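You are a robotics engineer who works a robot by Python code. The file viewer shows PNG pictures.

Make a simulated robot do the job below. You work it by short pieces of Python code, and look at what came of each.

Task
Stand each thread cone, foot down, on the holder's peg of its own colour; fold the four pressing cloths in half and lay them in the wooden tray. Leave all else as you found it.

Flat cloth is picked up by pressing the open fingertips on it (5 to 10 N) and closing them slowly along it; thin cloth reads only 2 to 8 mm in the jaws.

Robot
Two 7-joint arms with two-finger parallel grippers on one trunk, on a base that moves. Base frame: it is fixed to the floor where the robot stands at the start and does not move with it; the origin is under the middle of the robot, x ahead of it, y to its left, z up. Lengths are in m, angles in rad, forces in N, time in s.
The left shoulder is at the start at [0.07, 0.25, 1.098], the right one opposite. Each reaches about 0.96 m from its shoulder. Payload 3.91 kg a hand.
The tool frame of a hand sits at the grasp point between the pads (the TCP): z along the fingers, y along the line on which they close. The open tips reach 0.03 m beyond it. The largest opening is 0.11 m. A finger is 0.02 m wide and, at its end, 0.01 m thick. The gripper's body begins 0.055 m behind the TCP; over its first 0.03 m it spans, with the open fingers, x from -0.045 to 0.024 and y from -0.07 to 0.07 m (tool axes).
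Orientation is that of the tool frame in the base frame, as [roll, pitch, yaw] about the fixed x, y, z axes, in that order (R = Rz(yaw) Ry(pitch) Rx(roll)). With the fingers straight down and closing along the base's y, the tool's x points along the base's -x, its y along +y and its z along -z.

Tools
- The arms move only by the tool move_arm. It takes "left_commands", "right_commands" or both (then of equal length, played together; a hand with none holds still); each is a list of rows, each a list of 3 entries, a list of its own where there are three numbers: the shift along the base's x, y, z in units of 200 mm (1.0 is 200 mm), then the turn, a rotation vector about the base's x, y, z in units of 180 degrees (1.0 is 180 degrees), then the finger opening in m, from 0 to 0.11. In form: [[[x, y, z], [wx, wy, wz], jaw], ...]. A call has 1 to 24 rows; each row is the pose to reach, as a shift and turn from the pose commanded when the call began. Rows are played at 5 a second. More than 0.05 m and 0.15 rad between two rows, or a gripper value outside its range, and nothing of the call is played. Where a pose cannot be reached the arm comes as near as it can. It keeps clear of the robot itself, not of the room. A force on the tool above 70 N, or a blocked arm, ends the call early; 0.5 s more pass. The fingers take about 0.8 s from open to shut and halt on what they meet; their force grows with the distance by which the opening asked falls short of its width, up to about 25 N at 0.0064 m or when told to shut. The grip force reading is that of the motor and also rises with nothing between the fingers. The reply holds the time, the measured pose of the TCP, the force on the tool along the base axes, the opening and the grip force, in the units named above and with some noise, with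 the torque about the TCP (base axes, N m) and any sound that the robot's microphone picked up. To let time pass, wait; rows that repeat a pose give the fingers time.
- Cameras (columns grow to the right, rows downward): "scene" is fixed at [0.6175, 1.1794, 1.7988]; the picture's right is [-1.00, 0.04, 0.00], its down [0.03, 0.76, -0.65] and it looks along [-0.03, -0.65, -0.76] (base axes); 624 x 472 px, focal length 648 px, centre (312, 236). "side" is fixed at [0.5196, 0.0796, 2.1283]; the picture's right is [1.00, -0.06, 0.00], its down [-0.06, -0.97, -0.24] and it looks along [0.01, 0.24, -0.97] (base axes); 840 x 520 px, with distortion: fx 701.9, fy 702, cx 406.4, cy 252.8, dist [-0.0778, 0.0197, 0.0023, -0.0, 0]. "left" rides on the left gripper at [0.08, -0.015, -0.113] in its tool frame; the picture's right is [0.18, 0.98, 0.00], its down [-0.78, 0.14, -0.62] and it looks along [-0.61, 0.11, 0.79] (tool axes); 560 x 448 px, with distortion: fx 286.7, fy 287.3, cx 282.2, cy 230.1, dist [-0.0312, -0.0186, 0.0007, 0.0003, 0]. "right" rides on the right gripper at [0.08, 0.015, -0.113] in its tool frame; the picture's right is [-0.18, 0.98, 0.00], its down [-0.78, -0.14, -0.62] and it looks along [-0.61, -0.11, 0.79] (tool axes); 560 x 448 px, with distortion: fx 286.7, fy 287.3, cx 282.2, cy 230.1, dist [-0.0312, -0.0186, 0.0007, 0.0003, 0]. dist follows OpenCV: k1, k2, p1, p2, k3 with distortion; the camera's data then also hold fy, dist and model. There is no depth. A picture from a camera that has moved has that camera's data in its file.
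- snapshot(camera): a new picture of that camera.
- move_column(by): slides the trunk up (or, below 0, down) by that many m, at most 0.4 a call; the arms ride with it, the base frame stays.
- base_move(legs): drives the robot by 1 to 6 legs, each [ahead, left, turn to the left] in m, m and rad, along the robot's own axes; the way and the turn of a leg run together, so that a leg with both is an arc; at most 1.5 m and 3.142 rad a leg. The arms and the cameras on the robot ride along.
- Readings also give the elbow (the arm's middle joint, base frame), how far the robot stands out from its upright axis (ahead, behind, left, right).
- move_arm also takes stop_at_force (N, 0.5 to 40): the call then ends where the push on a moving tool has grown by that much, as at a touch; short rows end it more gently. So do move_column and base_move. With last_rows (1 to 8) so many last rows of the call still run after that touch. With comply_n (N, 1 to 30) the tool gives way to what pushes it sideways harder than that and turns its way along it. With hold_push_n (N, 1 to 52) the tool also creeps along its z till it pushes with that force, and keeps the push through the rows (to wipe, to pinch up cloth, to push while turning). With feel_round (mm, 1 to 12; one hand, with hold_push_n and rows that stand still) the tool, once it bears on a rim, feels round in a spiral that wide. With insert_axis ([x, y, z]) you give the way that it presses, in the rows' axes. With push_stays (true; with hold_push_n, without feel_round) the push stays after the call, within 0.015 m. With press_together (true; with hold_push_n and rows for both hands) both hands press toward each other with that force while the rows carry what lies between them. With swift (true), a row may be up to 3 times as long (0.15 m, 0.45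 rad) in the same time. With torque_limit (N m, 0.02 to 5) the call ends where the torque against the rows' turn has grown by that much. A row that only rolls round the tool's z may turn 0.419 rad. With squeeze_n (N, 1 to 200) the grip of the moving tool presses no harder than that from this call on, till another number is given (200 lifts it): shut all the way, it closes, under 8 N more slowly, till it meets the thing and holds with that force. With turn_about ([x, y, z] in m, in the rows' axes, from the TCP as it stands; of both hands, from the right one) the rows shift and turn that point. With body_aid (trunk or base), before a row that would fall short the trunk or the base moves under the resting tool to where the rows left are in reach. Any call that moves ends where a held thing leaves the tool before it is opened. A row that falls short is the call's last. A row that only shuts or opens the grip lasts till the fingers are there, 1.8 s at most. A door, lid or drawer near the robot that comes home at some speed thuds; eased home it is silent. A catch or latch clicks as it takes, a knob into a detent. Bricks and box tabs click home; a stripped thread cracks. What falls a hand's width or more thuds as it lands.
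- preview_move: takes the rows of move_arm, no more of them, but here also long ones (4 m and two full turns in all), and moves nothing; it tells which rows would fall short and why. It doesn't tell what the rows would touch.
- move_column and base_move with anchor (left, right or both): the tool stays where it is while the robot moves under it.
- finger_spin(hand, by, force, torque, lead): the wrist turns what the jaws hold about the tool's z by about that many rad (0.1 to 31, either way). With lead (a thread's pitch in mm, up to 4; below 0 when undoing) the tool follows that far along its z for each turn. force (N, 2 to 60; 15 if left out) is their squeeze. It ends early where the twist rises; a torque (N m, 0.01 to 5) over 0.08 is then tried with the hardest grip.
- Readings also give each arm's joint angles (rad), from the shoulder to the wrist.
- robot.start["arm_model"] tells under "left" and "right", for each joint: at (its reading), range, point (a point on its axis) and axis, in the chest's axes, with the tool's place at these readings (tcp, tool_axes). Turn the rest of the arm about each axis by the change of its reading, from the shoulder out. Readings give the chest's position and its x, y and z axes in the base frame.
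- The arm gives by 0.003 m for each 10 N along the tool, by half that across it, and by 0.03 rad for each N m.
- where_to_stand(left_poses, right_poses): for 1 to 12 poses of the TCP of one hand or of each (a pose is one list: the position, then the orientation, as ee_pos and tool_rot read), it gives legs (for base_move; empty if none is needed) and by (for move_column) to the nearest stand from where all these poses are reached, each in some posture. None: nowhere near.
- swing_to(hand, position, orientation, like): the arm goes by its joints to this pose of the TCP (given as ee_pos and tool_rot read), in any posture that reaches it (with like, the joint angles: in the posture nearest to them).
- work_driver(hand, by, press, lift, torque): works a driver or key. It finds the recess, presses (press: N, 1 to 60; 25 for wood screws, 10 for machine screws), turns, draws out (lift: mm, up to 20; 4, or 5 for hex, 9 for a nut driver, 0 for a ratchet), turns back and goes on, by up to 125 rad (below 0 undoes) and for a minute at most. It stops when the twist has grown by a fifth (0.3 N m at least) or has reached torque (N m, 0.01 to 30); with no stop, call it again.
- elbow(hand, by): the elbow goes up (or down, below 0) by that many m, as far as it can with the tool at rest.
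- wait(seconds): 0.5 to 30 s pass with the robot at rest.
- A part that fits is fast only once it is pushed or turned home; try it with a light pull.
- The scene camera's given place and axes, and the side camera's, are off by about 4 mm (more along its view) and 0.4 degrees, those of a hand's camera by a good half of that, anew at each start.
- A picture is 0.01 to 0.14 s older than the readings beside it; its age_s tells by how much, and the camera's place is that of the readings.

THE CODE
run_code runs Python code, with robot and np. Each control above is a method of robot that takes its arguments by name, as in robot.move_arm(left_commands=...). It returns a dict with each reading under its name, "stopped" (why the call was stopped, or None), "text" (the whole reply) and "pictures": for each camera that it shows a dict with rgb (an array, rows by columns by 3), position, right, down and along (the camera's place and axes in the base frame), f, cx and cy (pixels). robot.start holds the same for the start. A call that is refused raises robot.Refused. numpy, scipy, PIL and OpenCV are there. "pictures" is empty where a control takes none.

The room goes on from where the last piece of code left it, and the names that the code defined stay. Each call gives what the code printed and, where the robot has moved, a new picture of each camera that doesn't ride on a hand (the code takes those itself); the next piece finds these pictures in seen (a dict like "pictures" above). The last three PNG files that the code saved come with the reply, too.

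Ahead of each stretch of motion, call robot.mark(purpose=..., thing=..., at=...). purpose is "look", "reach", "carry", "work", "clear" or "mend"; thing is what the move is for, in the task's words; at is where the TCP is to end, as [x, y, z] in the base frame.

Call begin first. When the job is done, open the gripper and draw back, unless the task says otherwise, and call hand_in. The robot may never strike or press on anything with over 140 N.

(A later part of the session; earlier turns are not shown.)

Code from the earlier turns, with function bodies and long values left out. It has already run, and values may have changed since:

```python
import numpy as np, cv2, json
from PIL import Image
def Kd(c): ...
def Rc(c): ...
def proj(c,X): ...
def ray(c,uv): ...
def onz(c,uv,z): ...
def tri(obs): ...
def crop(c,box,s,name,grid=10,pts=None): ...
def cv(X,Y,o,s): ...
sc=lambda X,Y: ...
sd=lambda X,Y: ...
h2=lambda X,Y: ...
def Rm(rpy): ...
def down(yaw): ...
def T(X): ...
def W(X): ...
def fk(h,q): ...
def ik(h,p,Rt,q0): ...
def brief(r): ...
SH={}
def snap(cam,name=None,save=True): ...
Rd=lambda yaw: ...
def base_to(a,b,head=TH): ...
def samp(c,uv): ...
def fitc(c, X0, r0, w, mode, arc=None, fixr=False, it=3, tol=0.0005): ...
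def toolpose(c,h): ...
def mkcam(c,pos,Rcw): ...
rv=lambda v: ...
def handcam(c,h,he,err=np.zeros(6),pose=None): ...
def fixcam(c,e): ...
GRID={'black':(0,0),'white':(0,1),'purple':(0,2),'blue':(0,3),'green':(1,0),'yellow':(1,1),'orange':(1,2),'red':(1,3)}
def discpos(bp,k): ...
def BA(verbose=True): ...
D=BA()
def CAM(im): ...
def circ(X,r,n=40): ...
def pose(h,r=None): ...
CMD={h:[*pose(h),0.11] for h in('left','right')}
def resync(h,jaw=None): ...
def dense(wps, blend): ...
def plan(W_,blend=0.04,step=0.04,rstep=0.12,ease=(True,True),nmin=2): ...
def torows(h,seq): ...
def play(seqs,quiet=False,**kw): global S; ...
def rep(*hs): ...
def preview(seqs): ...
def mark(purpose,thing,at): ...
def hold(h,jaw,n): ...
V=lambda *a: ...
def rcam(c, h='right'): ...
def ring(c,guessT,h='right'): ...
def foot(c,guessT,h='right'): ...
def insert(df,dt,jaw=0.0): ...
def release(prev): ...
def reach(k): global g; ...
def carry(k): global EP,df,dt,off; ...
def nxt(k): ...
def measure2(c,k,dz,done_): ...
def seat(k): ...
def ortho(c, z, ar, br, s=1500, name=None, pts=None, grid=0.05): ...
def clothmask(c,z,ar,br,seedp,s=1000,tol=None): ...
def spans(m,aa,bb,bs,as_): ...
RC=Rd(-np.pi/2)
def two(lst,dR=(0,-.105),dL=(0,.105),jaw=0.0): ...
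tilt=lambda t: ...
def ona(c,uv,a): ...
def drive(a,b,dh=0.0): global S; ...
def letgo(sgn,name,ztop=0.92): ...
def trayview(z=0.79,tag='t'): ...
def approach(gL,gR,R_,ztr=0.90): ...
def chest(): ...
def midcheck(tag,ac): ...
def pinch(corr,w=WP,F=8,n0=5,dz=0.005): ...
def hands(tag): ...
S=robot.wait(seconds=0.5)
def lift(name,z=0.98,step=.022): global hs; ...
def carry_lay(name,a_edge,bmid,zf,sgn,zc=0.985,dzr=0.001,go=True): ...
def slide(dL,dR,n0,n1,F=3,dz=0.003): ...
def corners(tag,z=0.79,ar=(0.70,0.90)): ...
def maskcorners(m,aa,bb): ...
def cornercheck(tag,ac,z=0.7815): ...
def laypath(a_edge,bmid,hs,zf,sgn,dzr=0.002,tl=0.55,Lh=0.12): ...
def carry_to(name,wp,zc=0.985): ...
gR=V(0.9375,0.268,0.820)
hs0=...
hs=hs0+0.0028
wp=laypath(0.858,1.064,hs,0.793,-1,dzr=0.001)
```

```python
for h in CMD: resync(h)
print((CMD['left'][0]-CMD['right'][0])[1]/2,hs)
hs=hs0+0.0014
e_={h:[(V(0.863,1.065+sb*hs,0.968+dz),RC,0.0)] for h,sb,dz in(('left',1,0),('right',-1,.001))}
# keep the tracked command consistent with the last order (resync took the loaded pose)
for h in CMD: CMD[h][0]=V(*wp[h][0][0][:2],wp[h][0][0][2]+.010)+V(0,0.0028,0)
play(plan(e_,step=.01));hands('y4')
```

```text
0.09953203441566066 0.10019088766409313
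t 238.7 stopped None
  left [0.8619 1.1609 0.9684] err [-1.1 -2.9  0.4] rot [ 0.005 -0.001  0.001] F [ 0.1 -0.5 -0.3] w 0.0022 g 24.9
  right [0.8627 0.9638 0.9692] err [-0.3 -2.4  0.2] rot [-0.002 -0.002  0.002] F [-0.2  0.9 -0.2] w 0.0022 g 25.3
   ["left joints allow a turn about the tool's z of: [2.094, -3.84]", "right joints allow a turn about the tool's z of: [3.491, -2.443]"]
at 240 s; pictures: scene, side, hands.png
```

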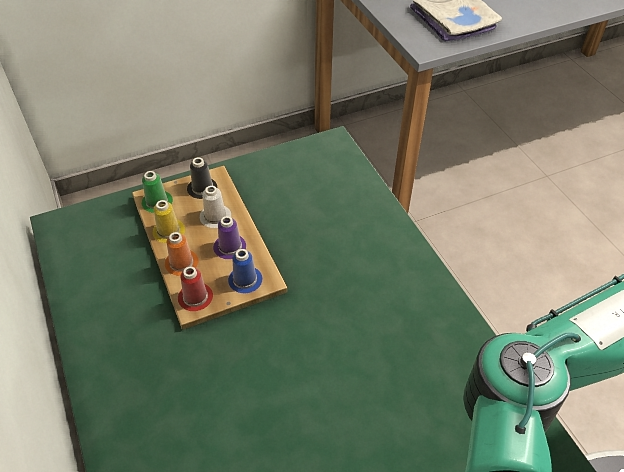

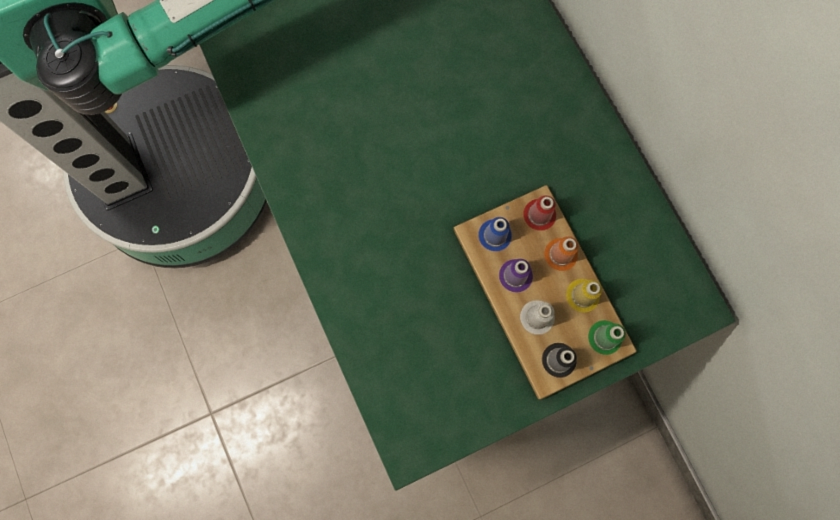

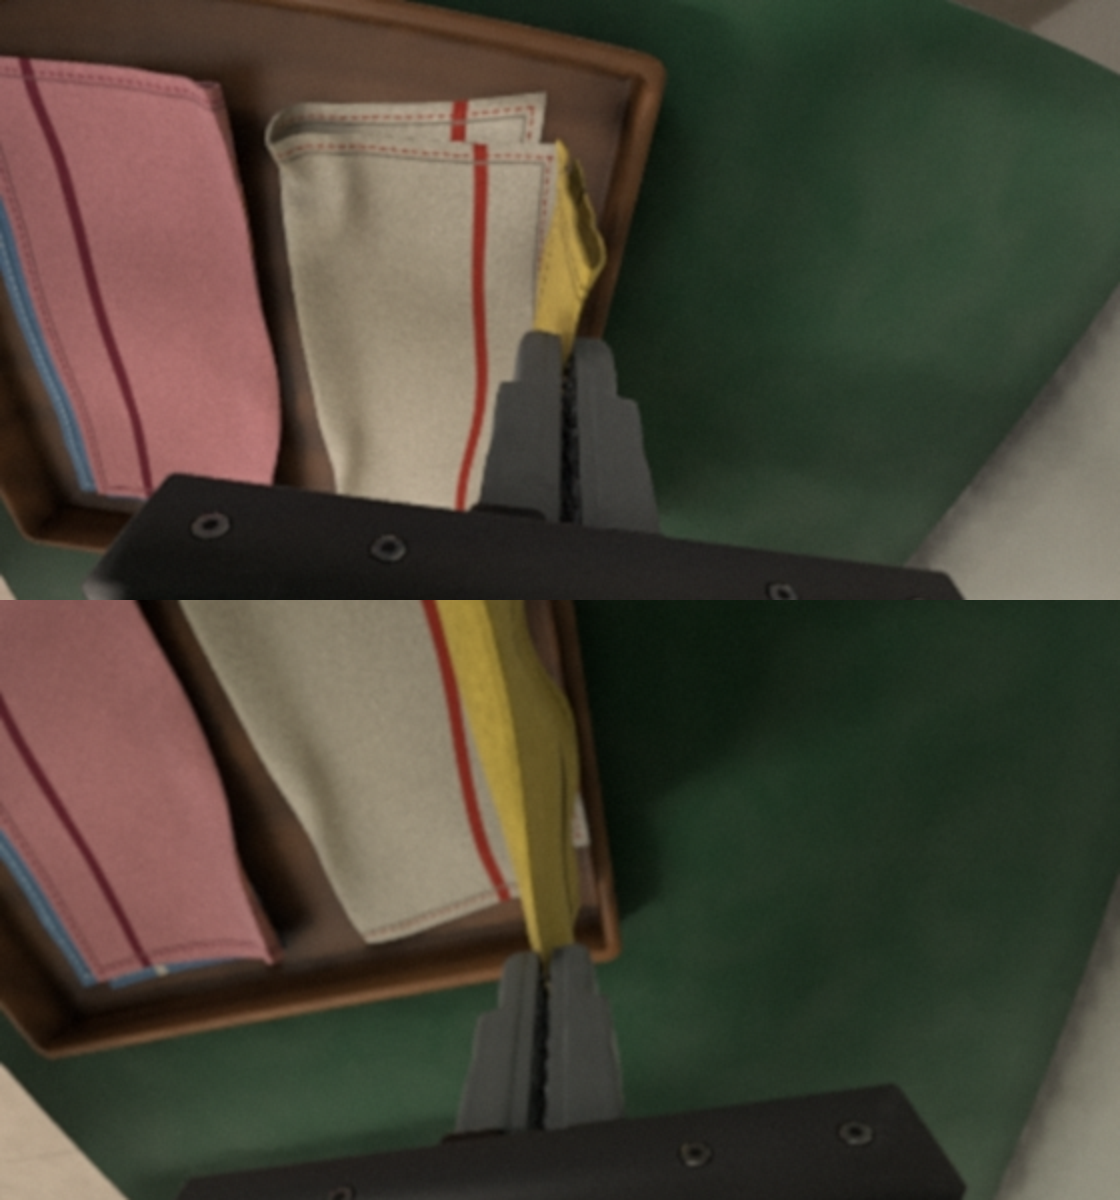

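```python
for h in CMD: CMD[h][0]=CMD[h][0]-V(0,0.0027,0)
hs=hs0+0.0009
wp=laypath(0.857,1.0635,hs,0.793,-1,dzr=0.001)
s2=plan({h:w[1:] for h,w in wp.items()},blend=.012,step=.018,rstep=.08)
play(s2);hands('y5')
ortho(rcam(SH['Ly5'],'left'),0.794,(0.66,0.92),(1.08,1.26),3500,'a.png');ortho(rcam(SH['Ry5'],'right'),0.794,(0.66,0.92),(0.87,1.06),3500,'b.png')
```

```text
t 242.8 stopped None
  left [0.7273 1.1618 0.8366] err [-1. -0.  0.] rot [0.002 0.    0.001] F [ 0.2 -0.2 -0.4] w 0.0022 g 24.8
  right [0.7277 0.9658 0.8375] err [-0.6  0.6 -0.1] rot [-0.     0.     0.002] F [-0.4  0.6 -1.5] w 0.0022 g 24.9
   ["left joints allow a turn about the tool's z of: [2.793, -3.491]", "right joints allow a turn about the tool's z of: [3.316, -3.491]"]
at 243 s; pictures: scene, side, hands.png, a.png, b.png
```

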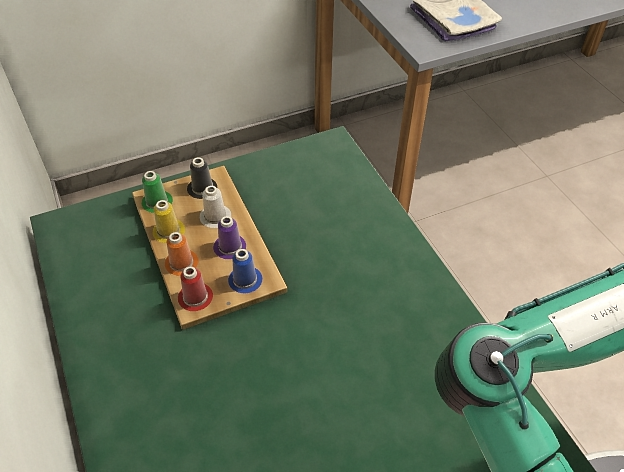

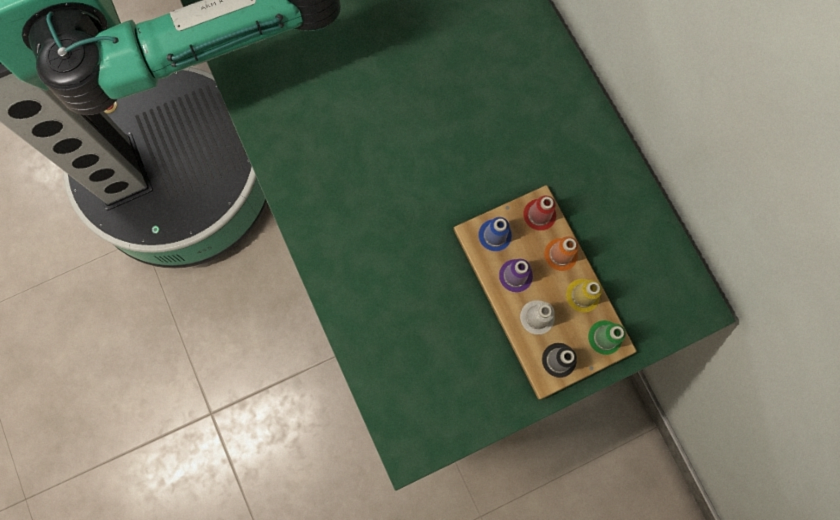

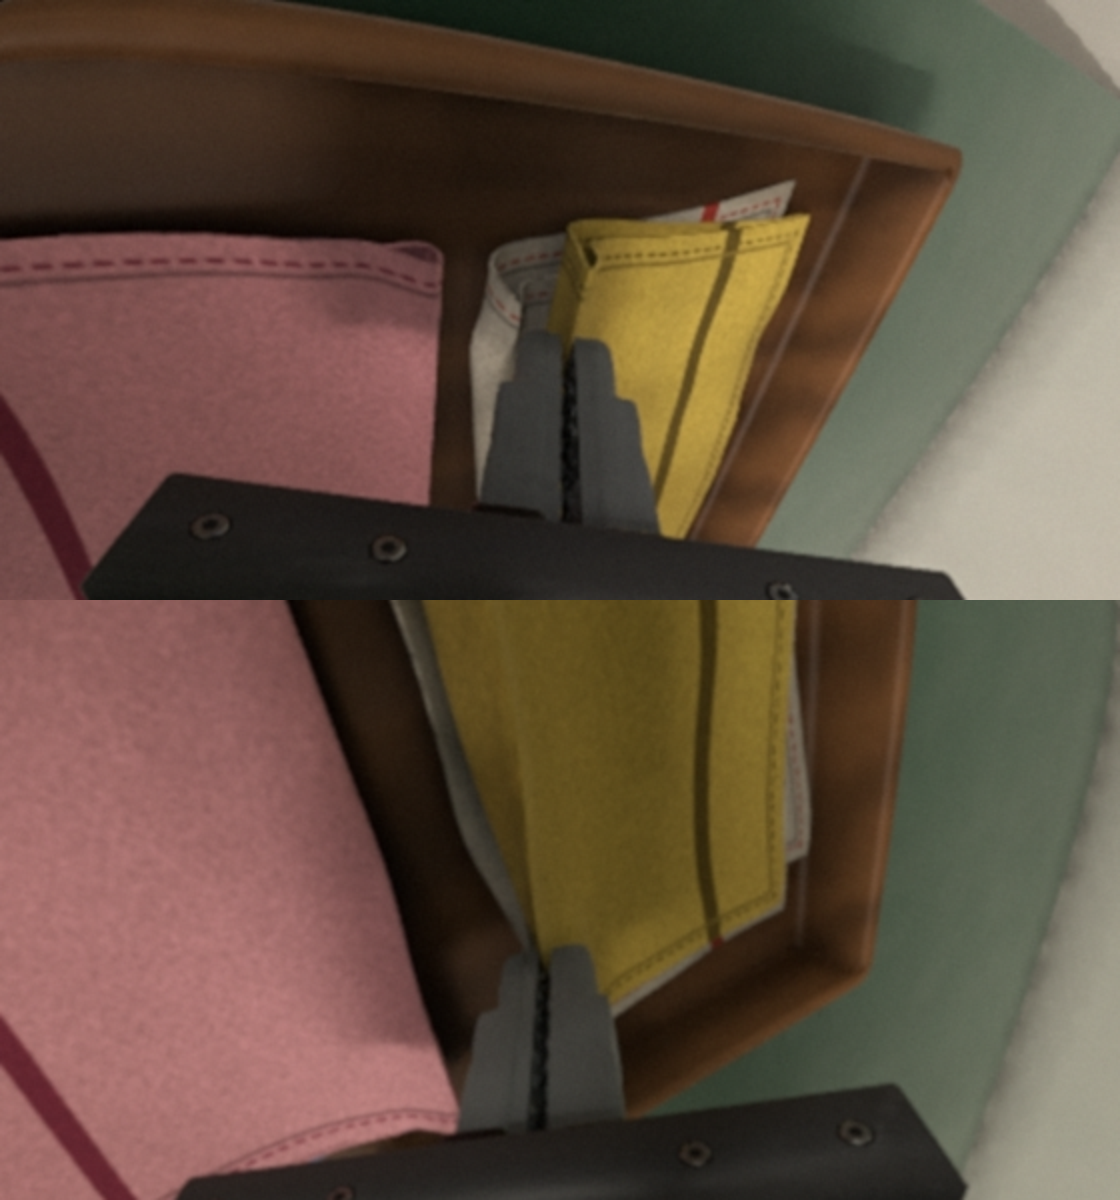

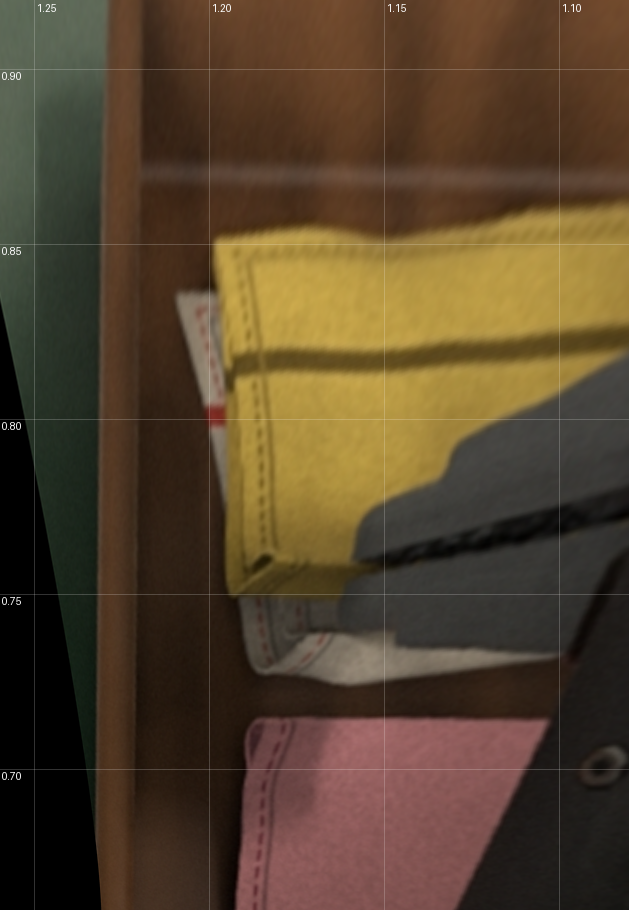

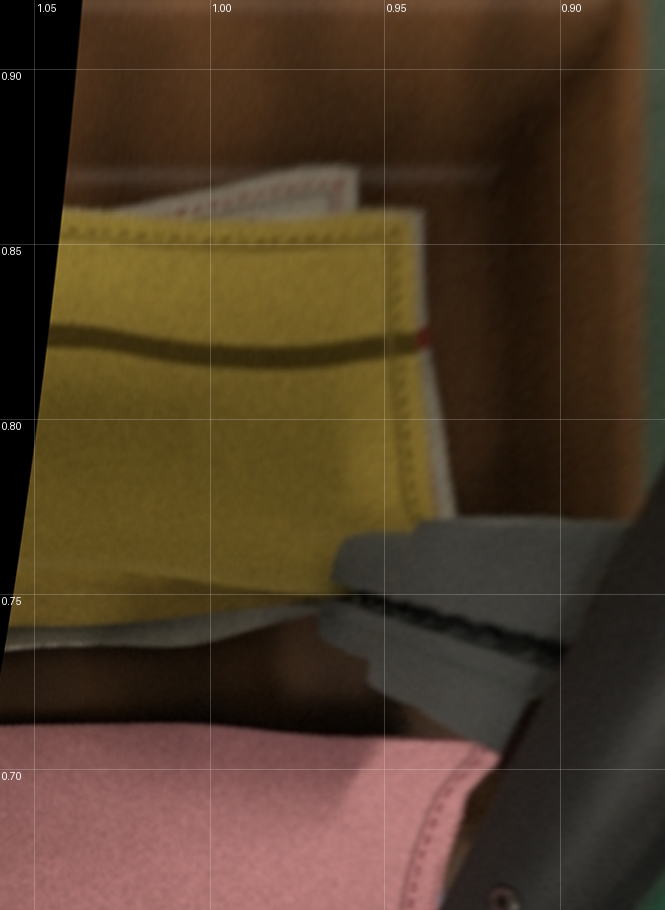

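```python
sq={}
for h in('left','right'):
    p,R_,_=CMD[h]
    sq[h]=[(p+V(-x,0,z),R_,j) for x,z,j in((0,.001,.012),(.002,.004,.022),(.006,.010,.028),(.013,.018,.03),(.021,.029,.035))]
save={h:list(CMD[h]) for h in CMD}
for h in sq: CMD[h]=list(sq[h][-1])
up=plan({h:[(CMD[h][0]+V(-.008,0,.03),CMD[h][1],.045),(V(0.70,CMD[h][0][1],0.985),RC,0.09)] for h in sq},blend=.02,step=.035,rstep=.12,ease=(False,True))
for h in sq: CMD[h]=save[h];sq[h]+=up[h]
mark('clear','yellow pressing cloth',sq['right'][-1][0]);play(sq)
trayview(z=0.794,tag='y6')
Image.fromarray(SH['Ly6']['rgb'][:300]).resize((1400,750),Image.BICUBIC).save('l.png')
```

```text
t 245.8 stopped None
  left [0.6993 1.1625 0.9855] err [-0.7  0.7  0.5] rot [ 0.    -0.004  0.001] F [ 0.   0.3 -0.3] w 0.0902 g 0.0
  right [0.6998 0.9654 0.9851] err [-0.2  0.2  0.1] rot [ 0.     0.002 -0.002] F [-0.   0.2  0. ] w 0.0902 g 0.1
   ["left joints allow a turn about the tool's z of: [2.269, -3.491]", "right joints allow a turn about the tool's z of: [3.665, -2.793]"]
at 246 s; pictures: scene, side, hands.png, tray.png, l.png
```

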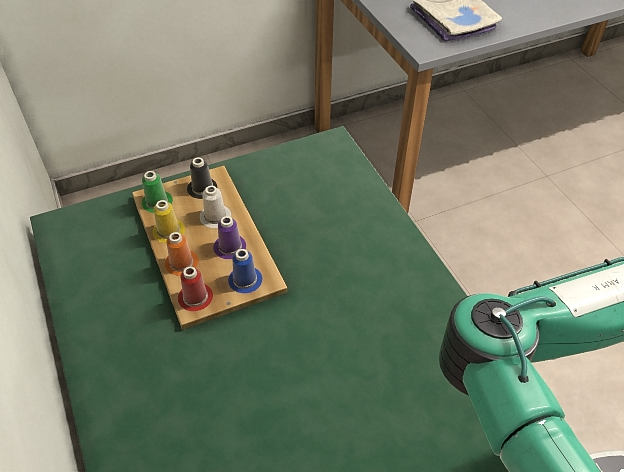

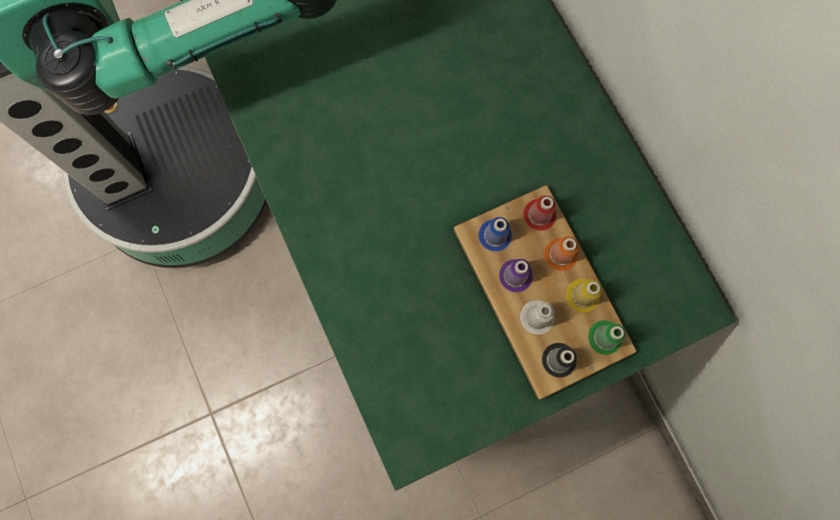

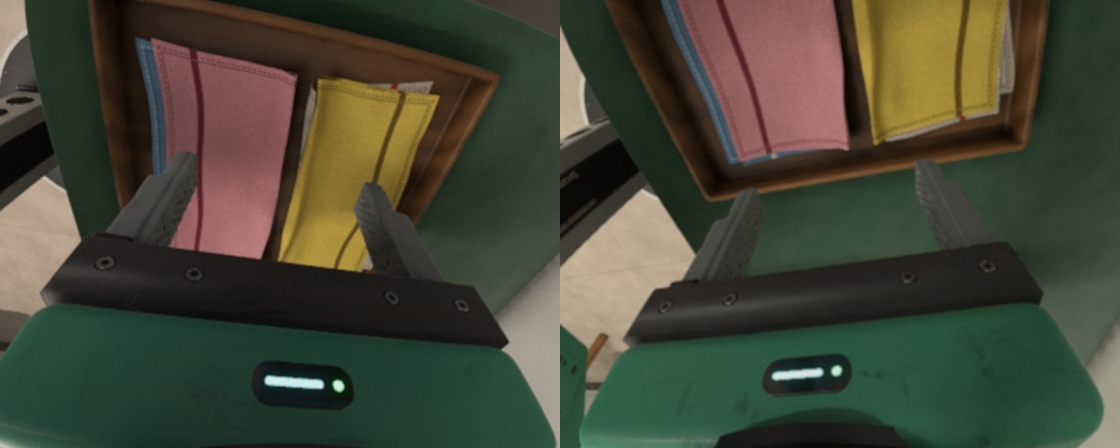

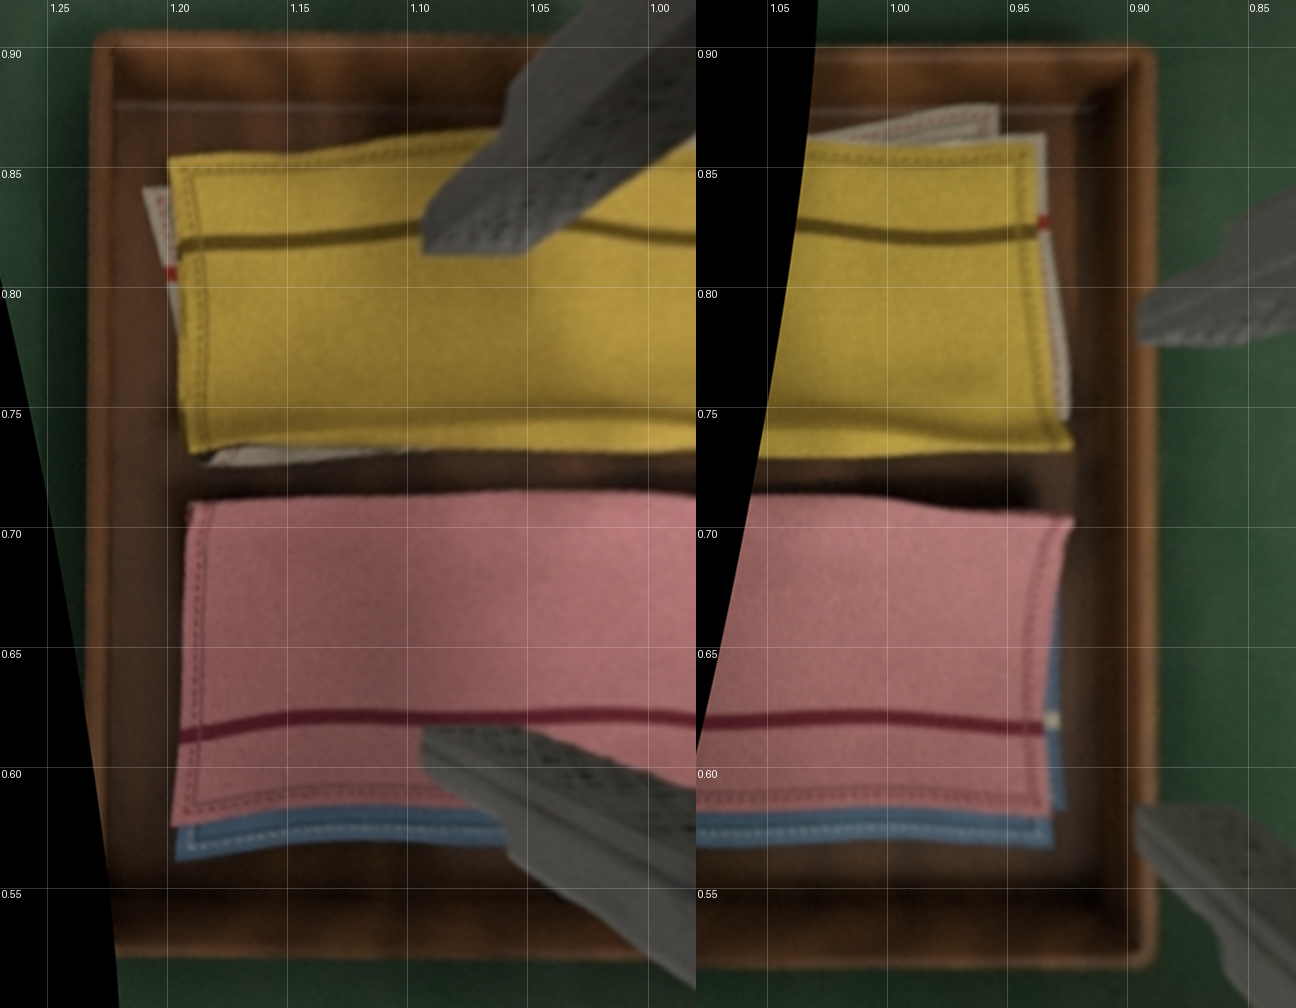

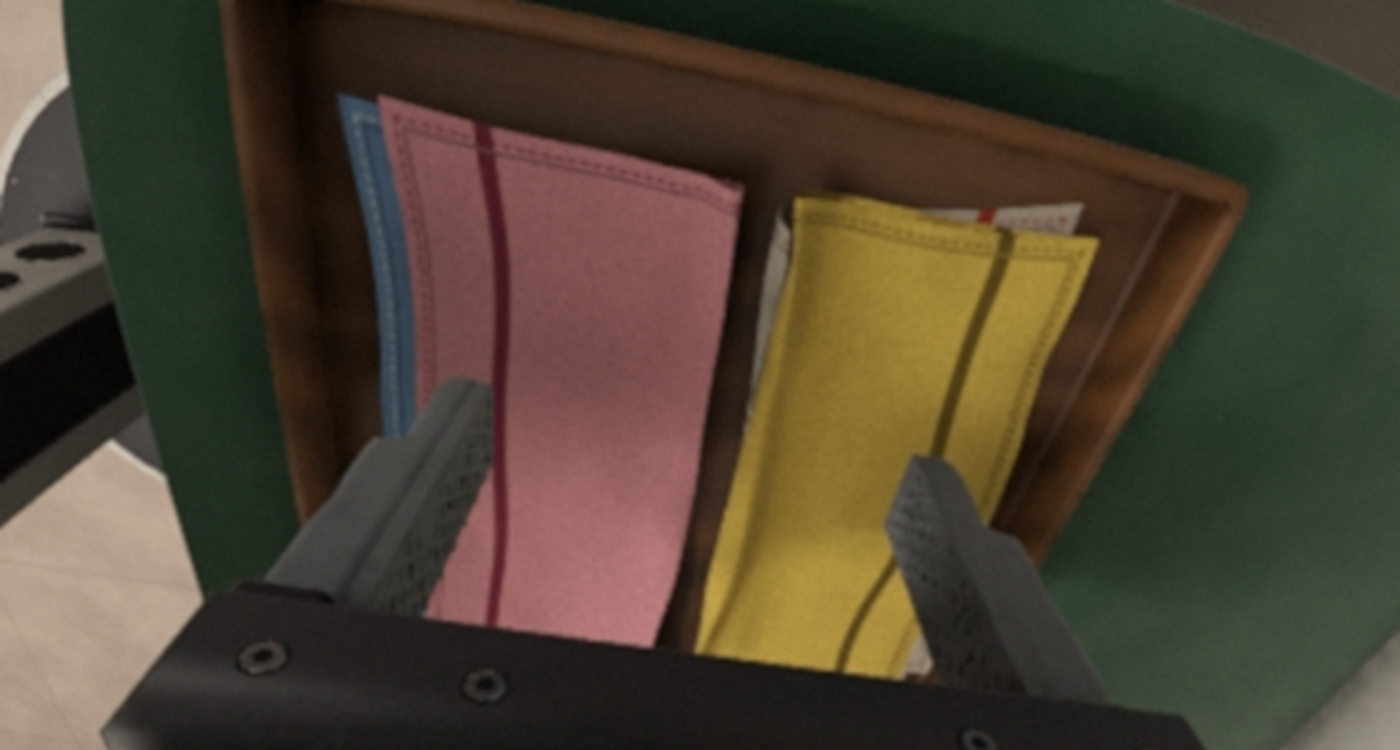

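```python
cs=fixcam(seen['side'],D['side']);cn=fixcam(seen['scene'],D['scene'])
for k in GRID:
    X0=discpos(D['board'],k)+[0,0,0.075];ob=[]
    for c in(cs,cn):
        f=fitc(c,X0,0.0069,0.004,'up');ob.append((c,proj(c,f['X'])[0]))
    X,e_=tri(ob);print(k,(T(X-X0)*1000).round(1))
crop(seen['scene'],(120,140,300,335),5,'a.png',grid=0)
```

```text
black [-1.3 -0.3  3. ]
white [ 0.3 -0.3  3. ]
purple [-1.   0.9  3.1]
blue [ 0.4 -0.9  2.7]
green [ 0.6 -1.1  2.8]
yellow [ 0.5 -0.7  3. ]
orange [0.1 0.2 2.7]
red [-0.5  0.1  3.3]
at 246 s; pictures: a.png
```

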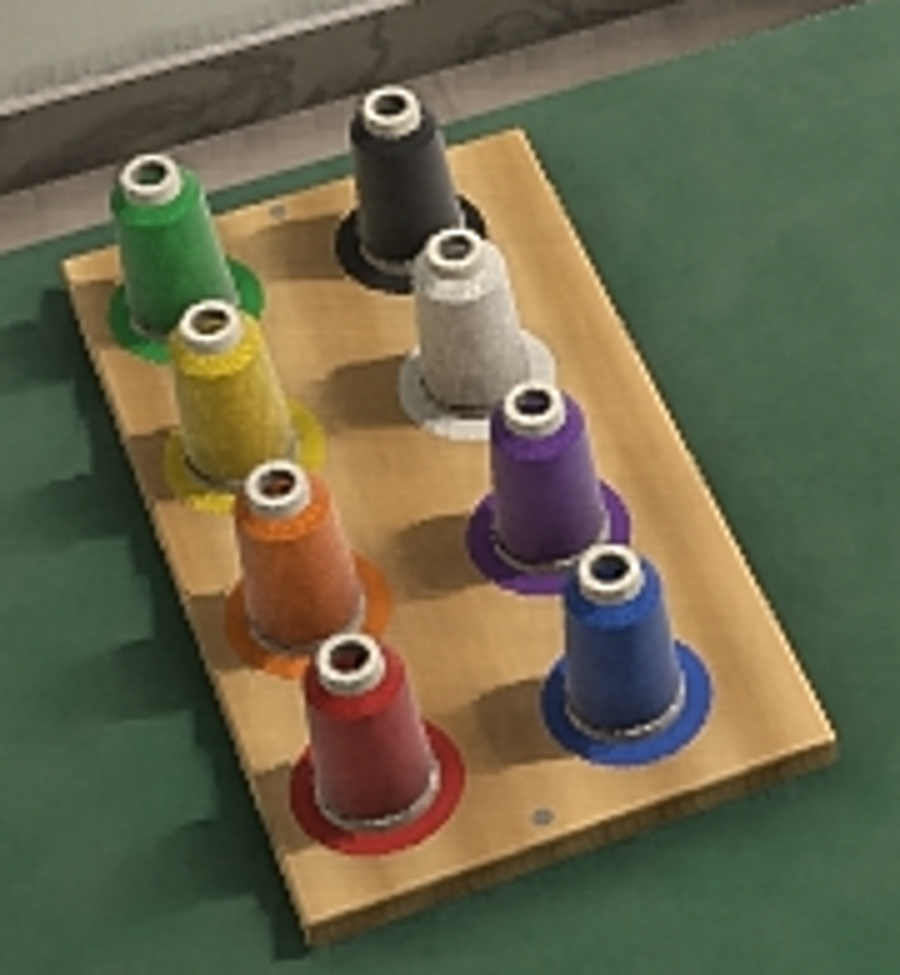

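Request:
hand_in()

```text
Handed in.
```

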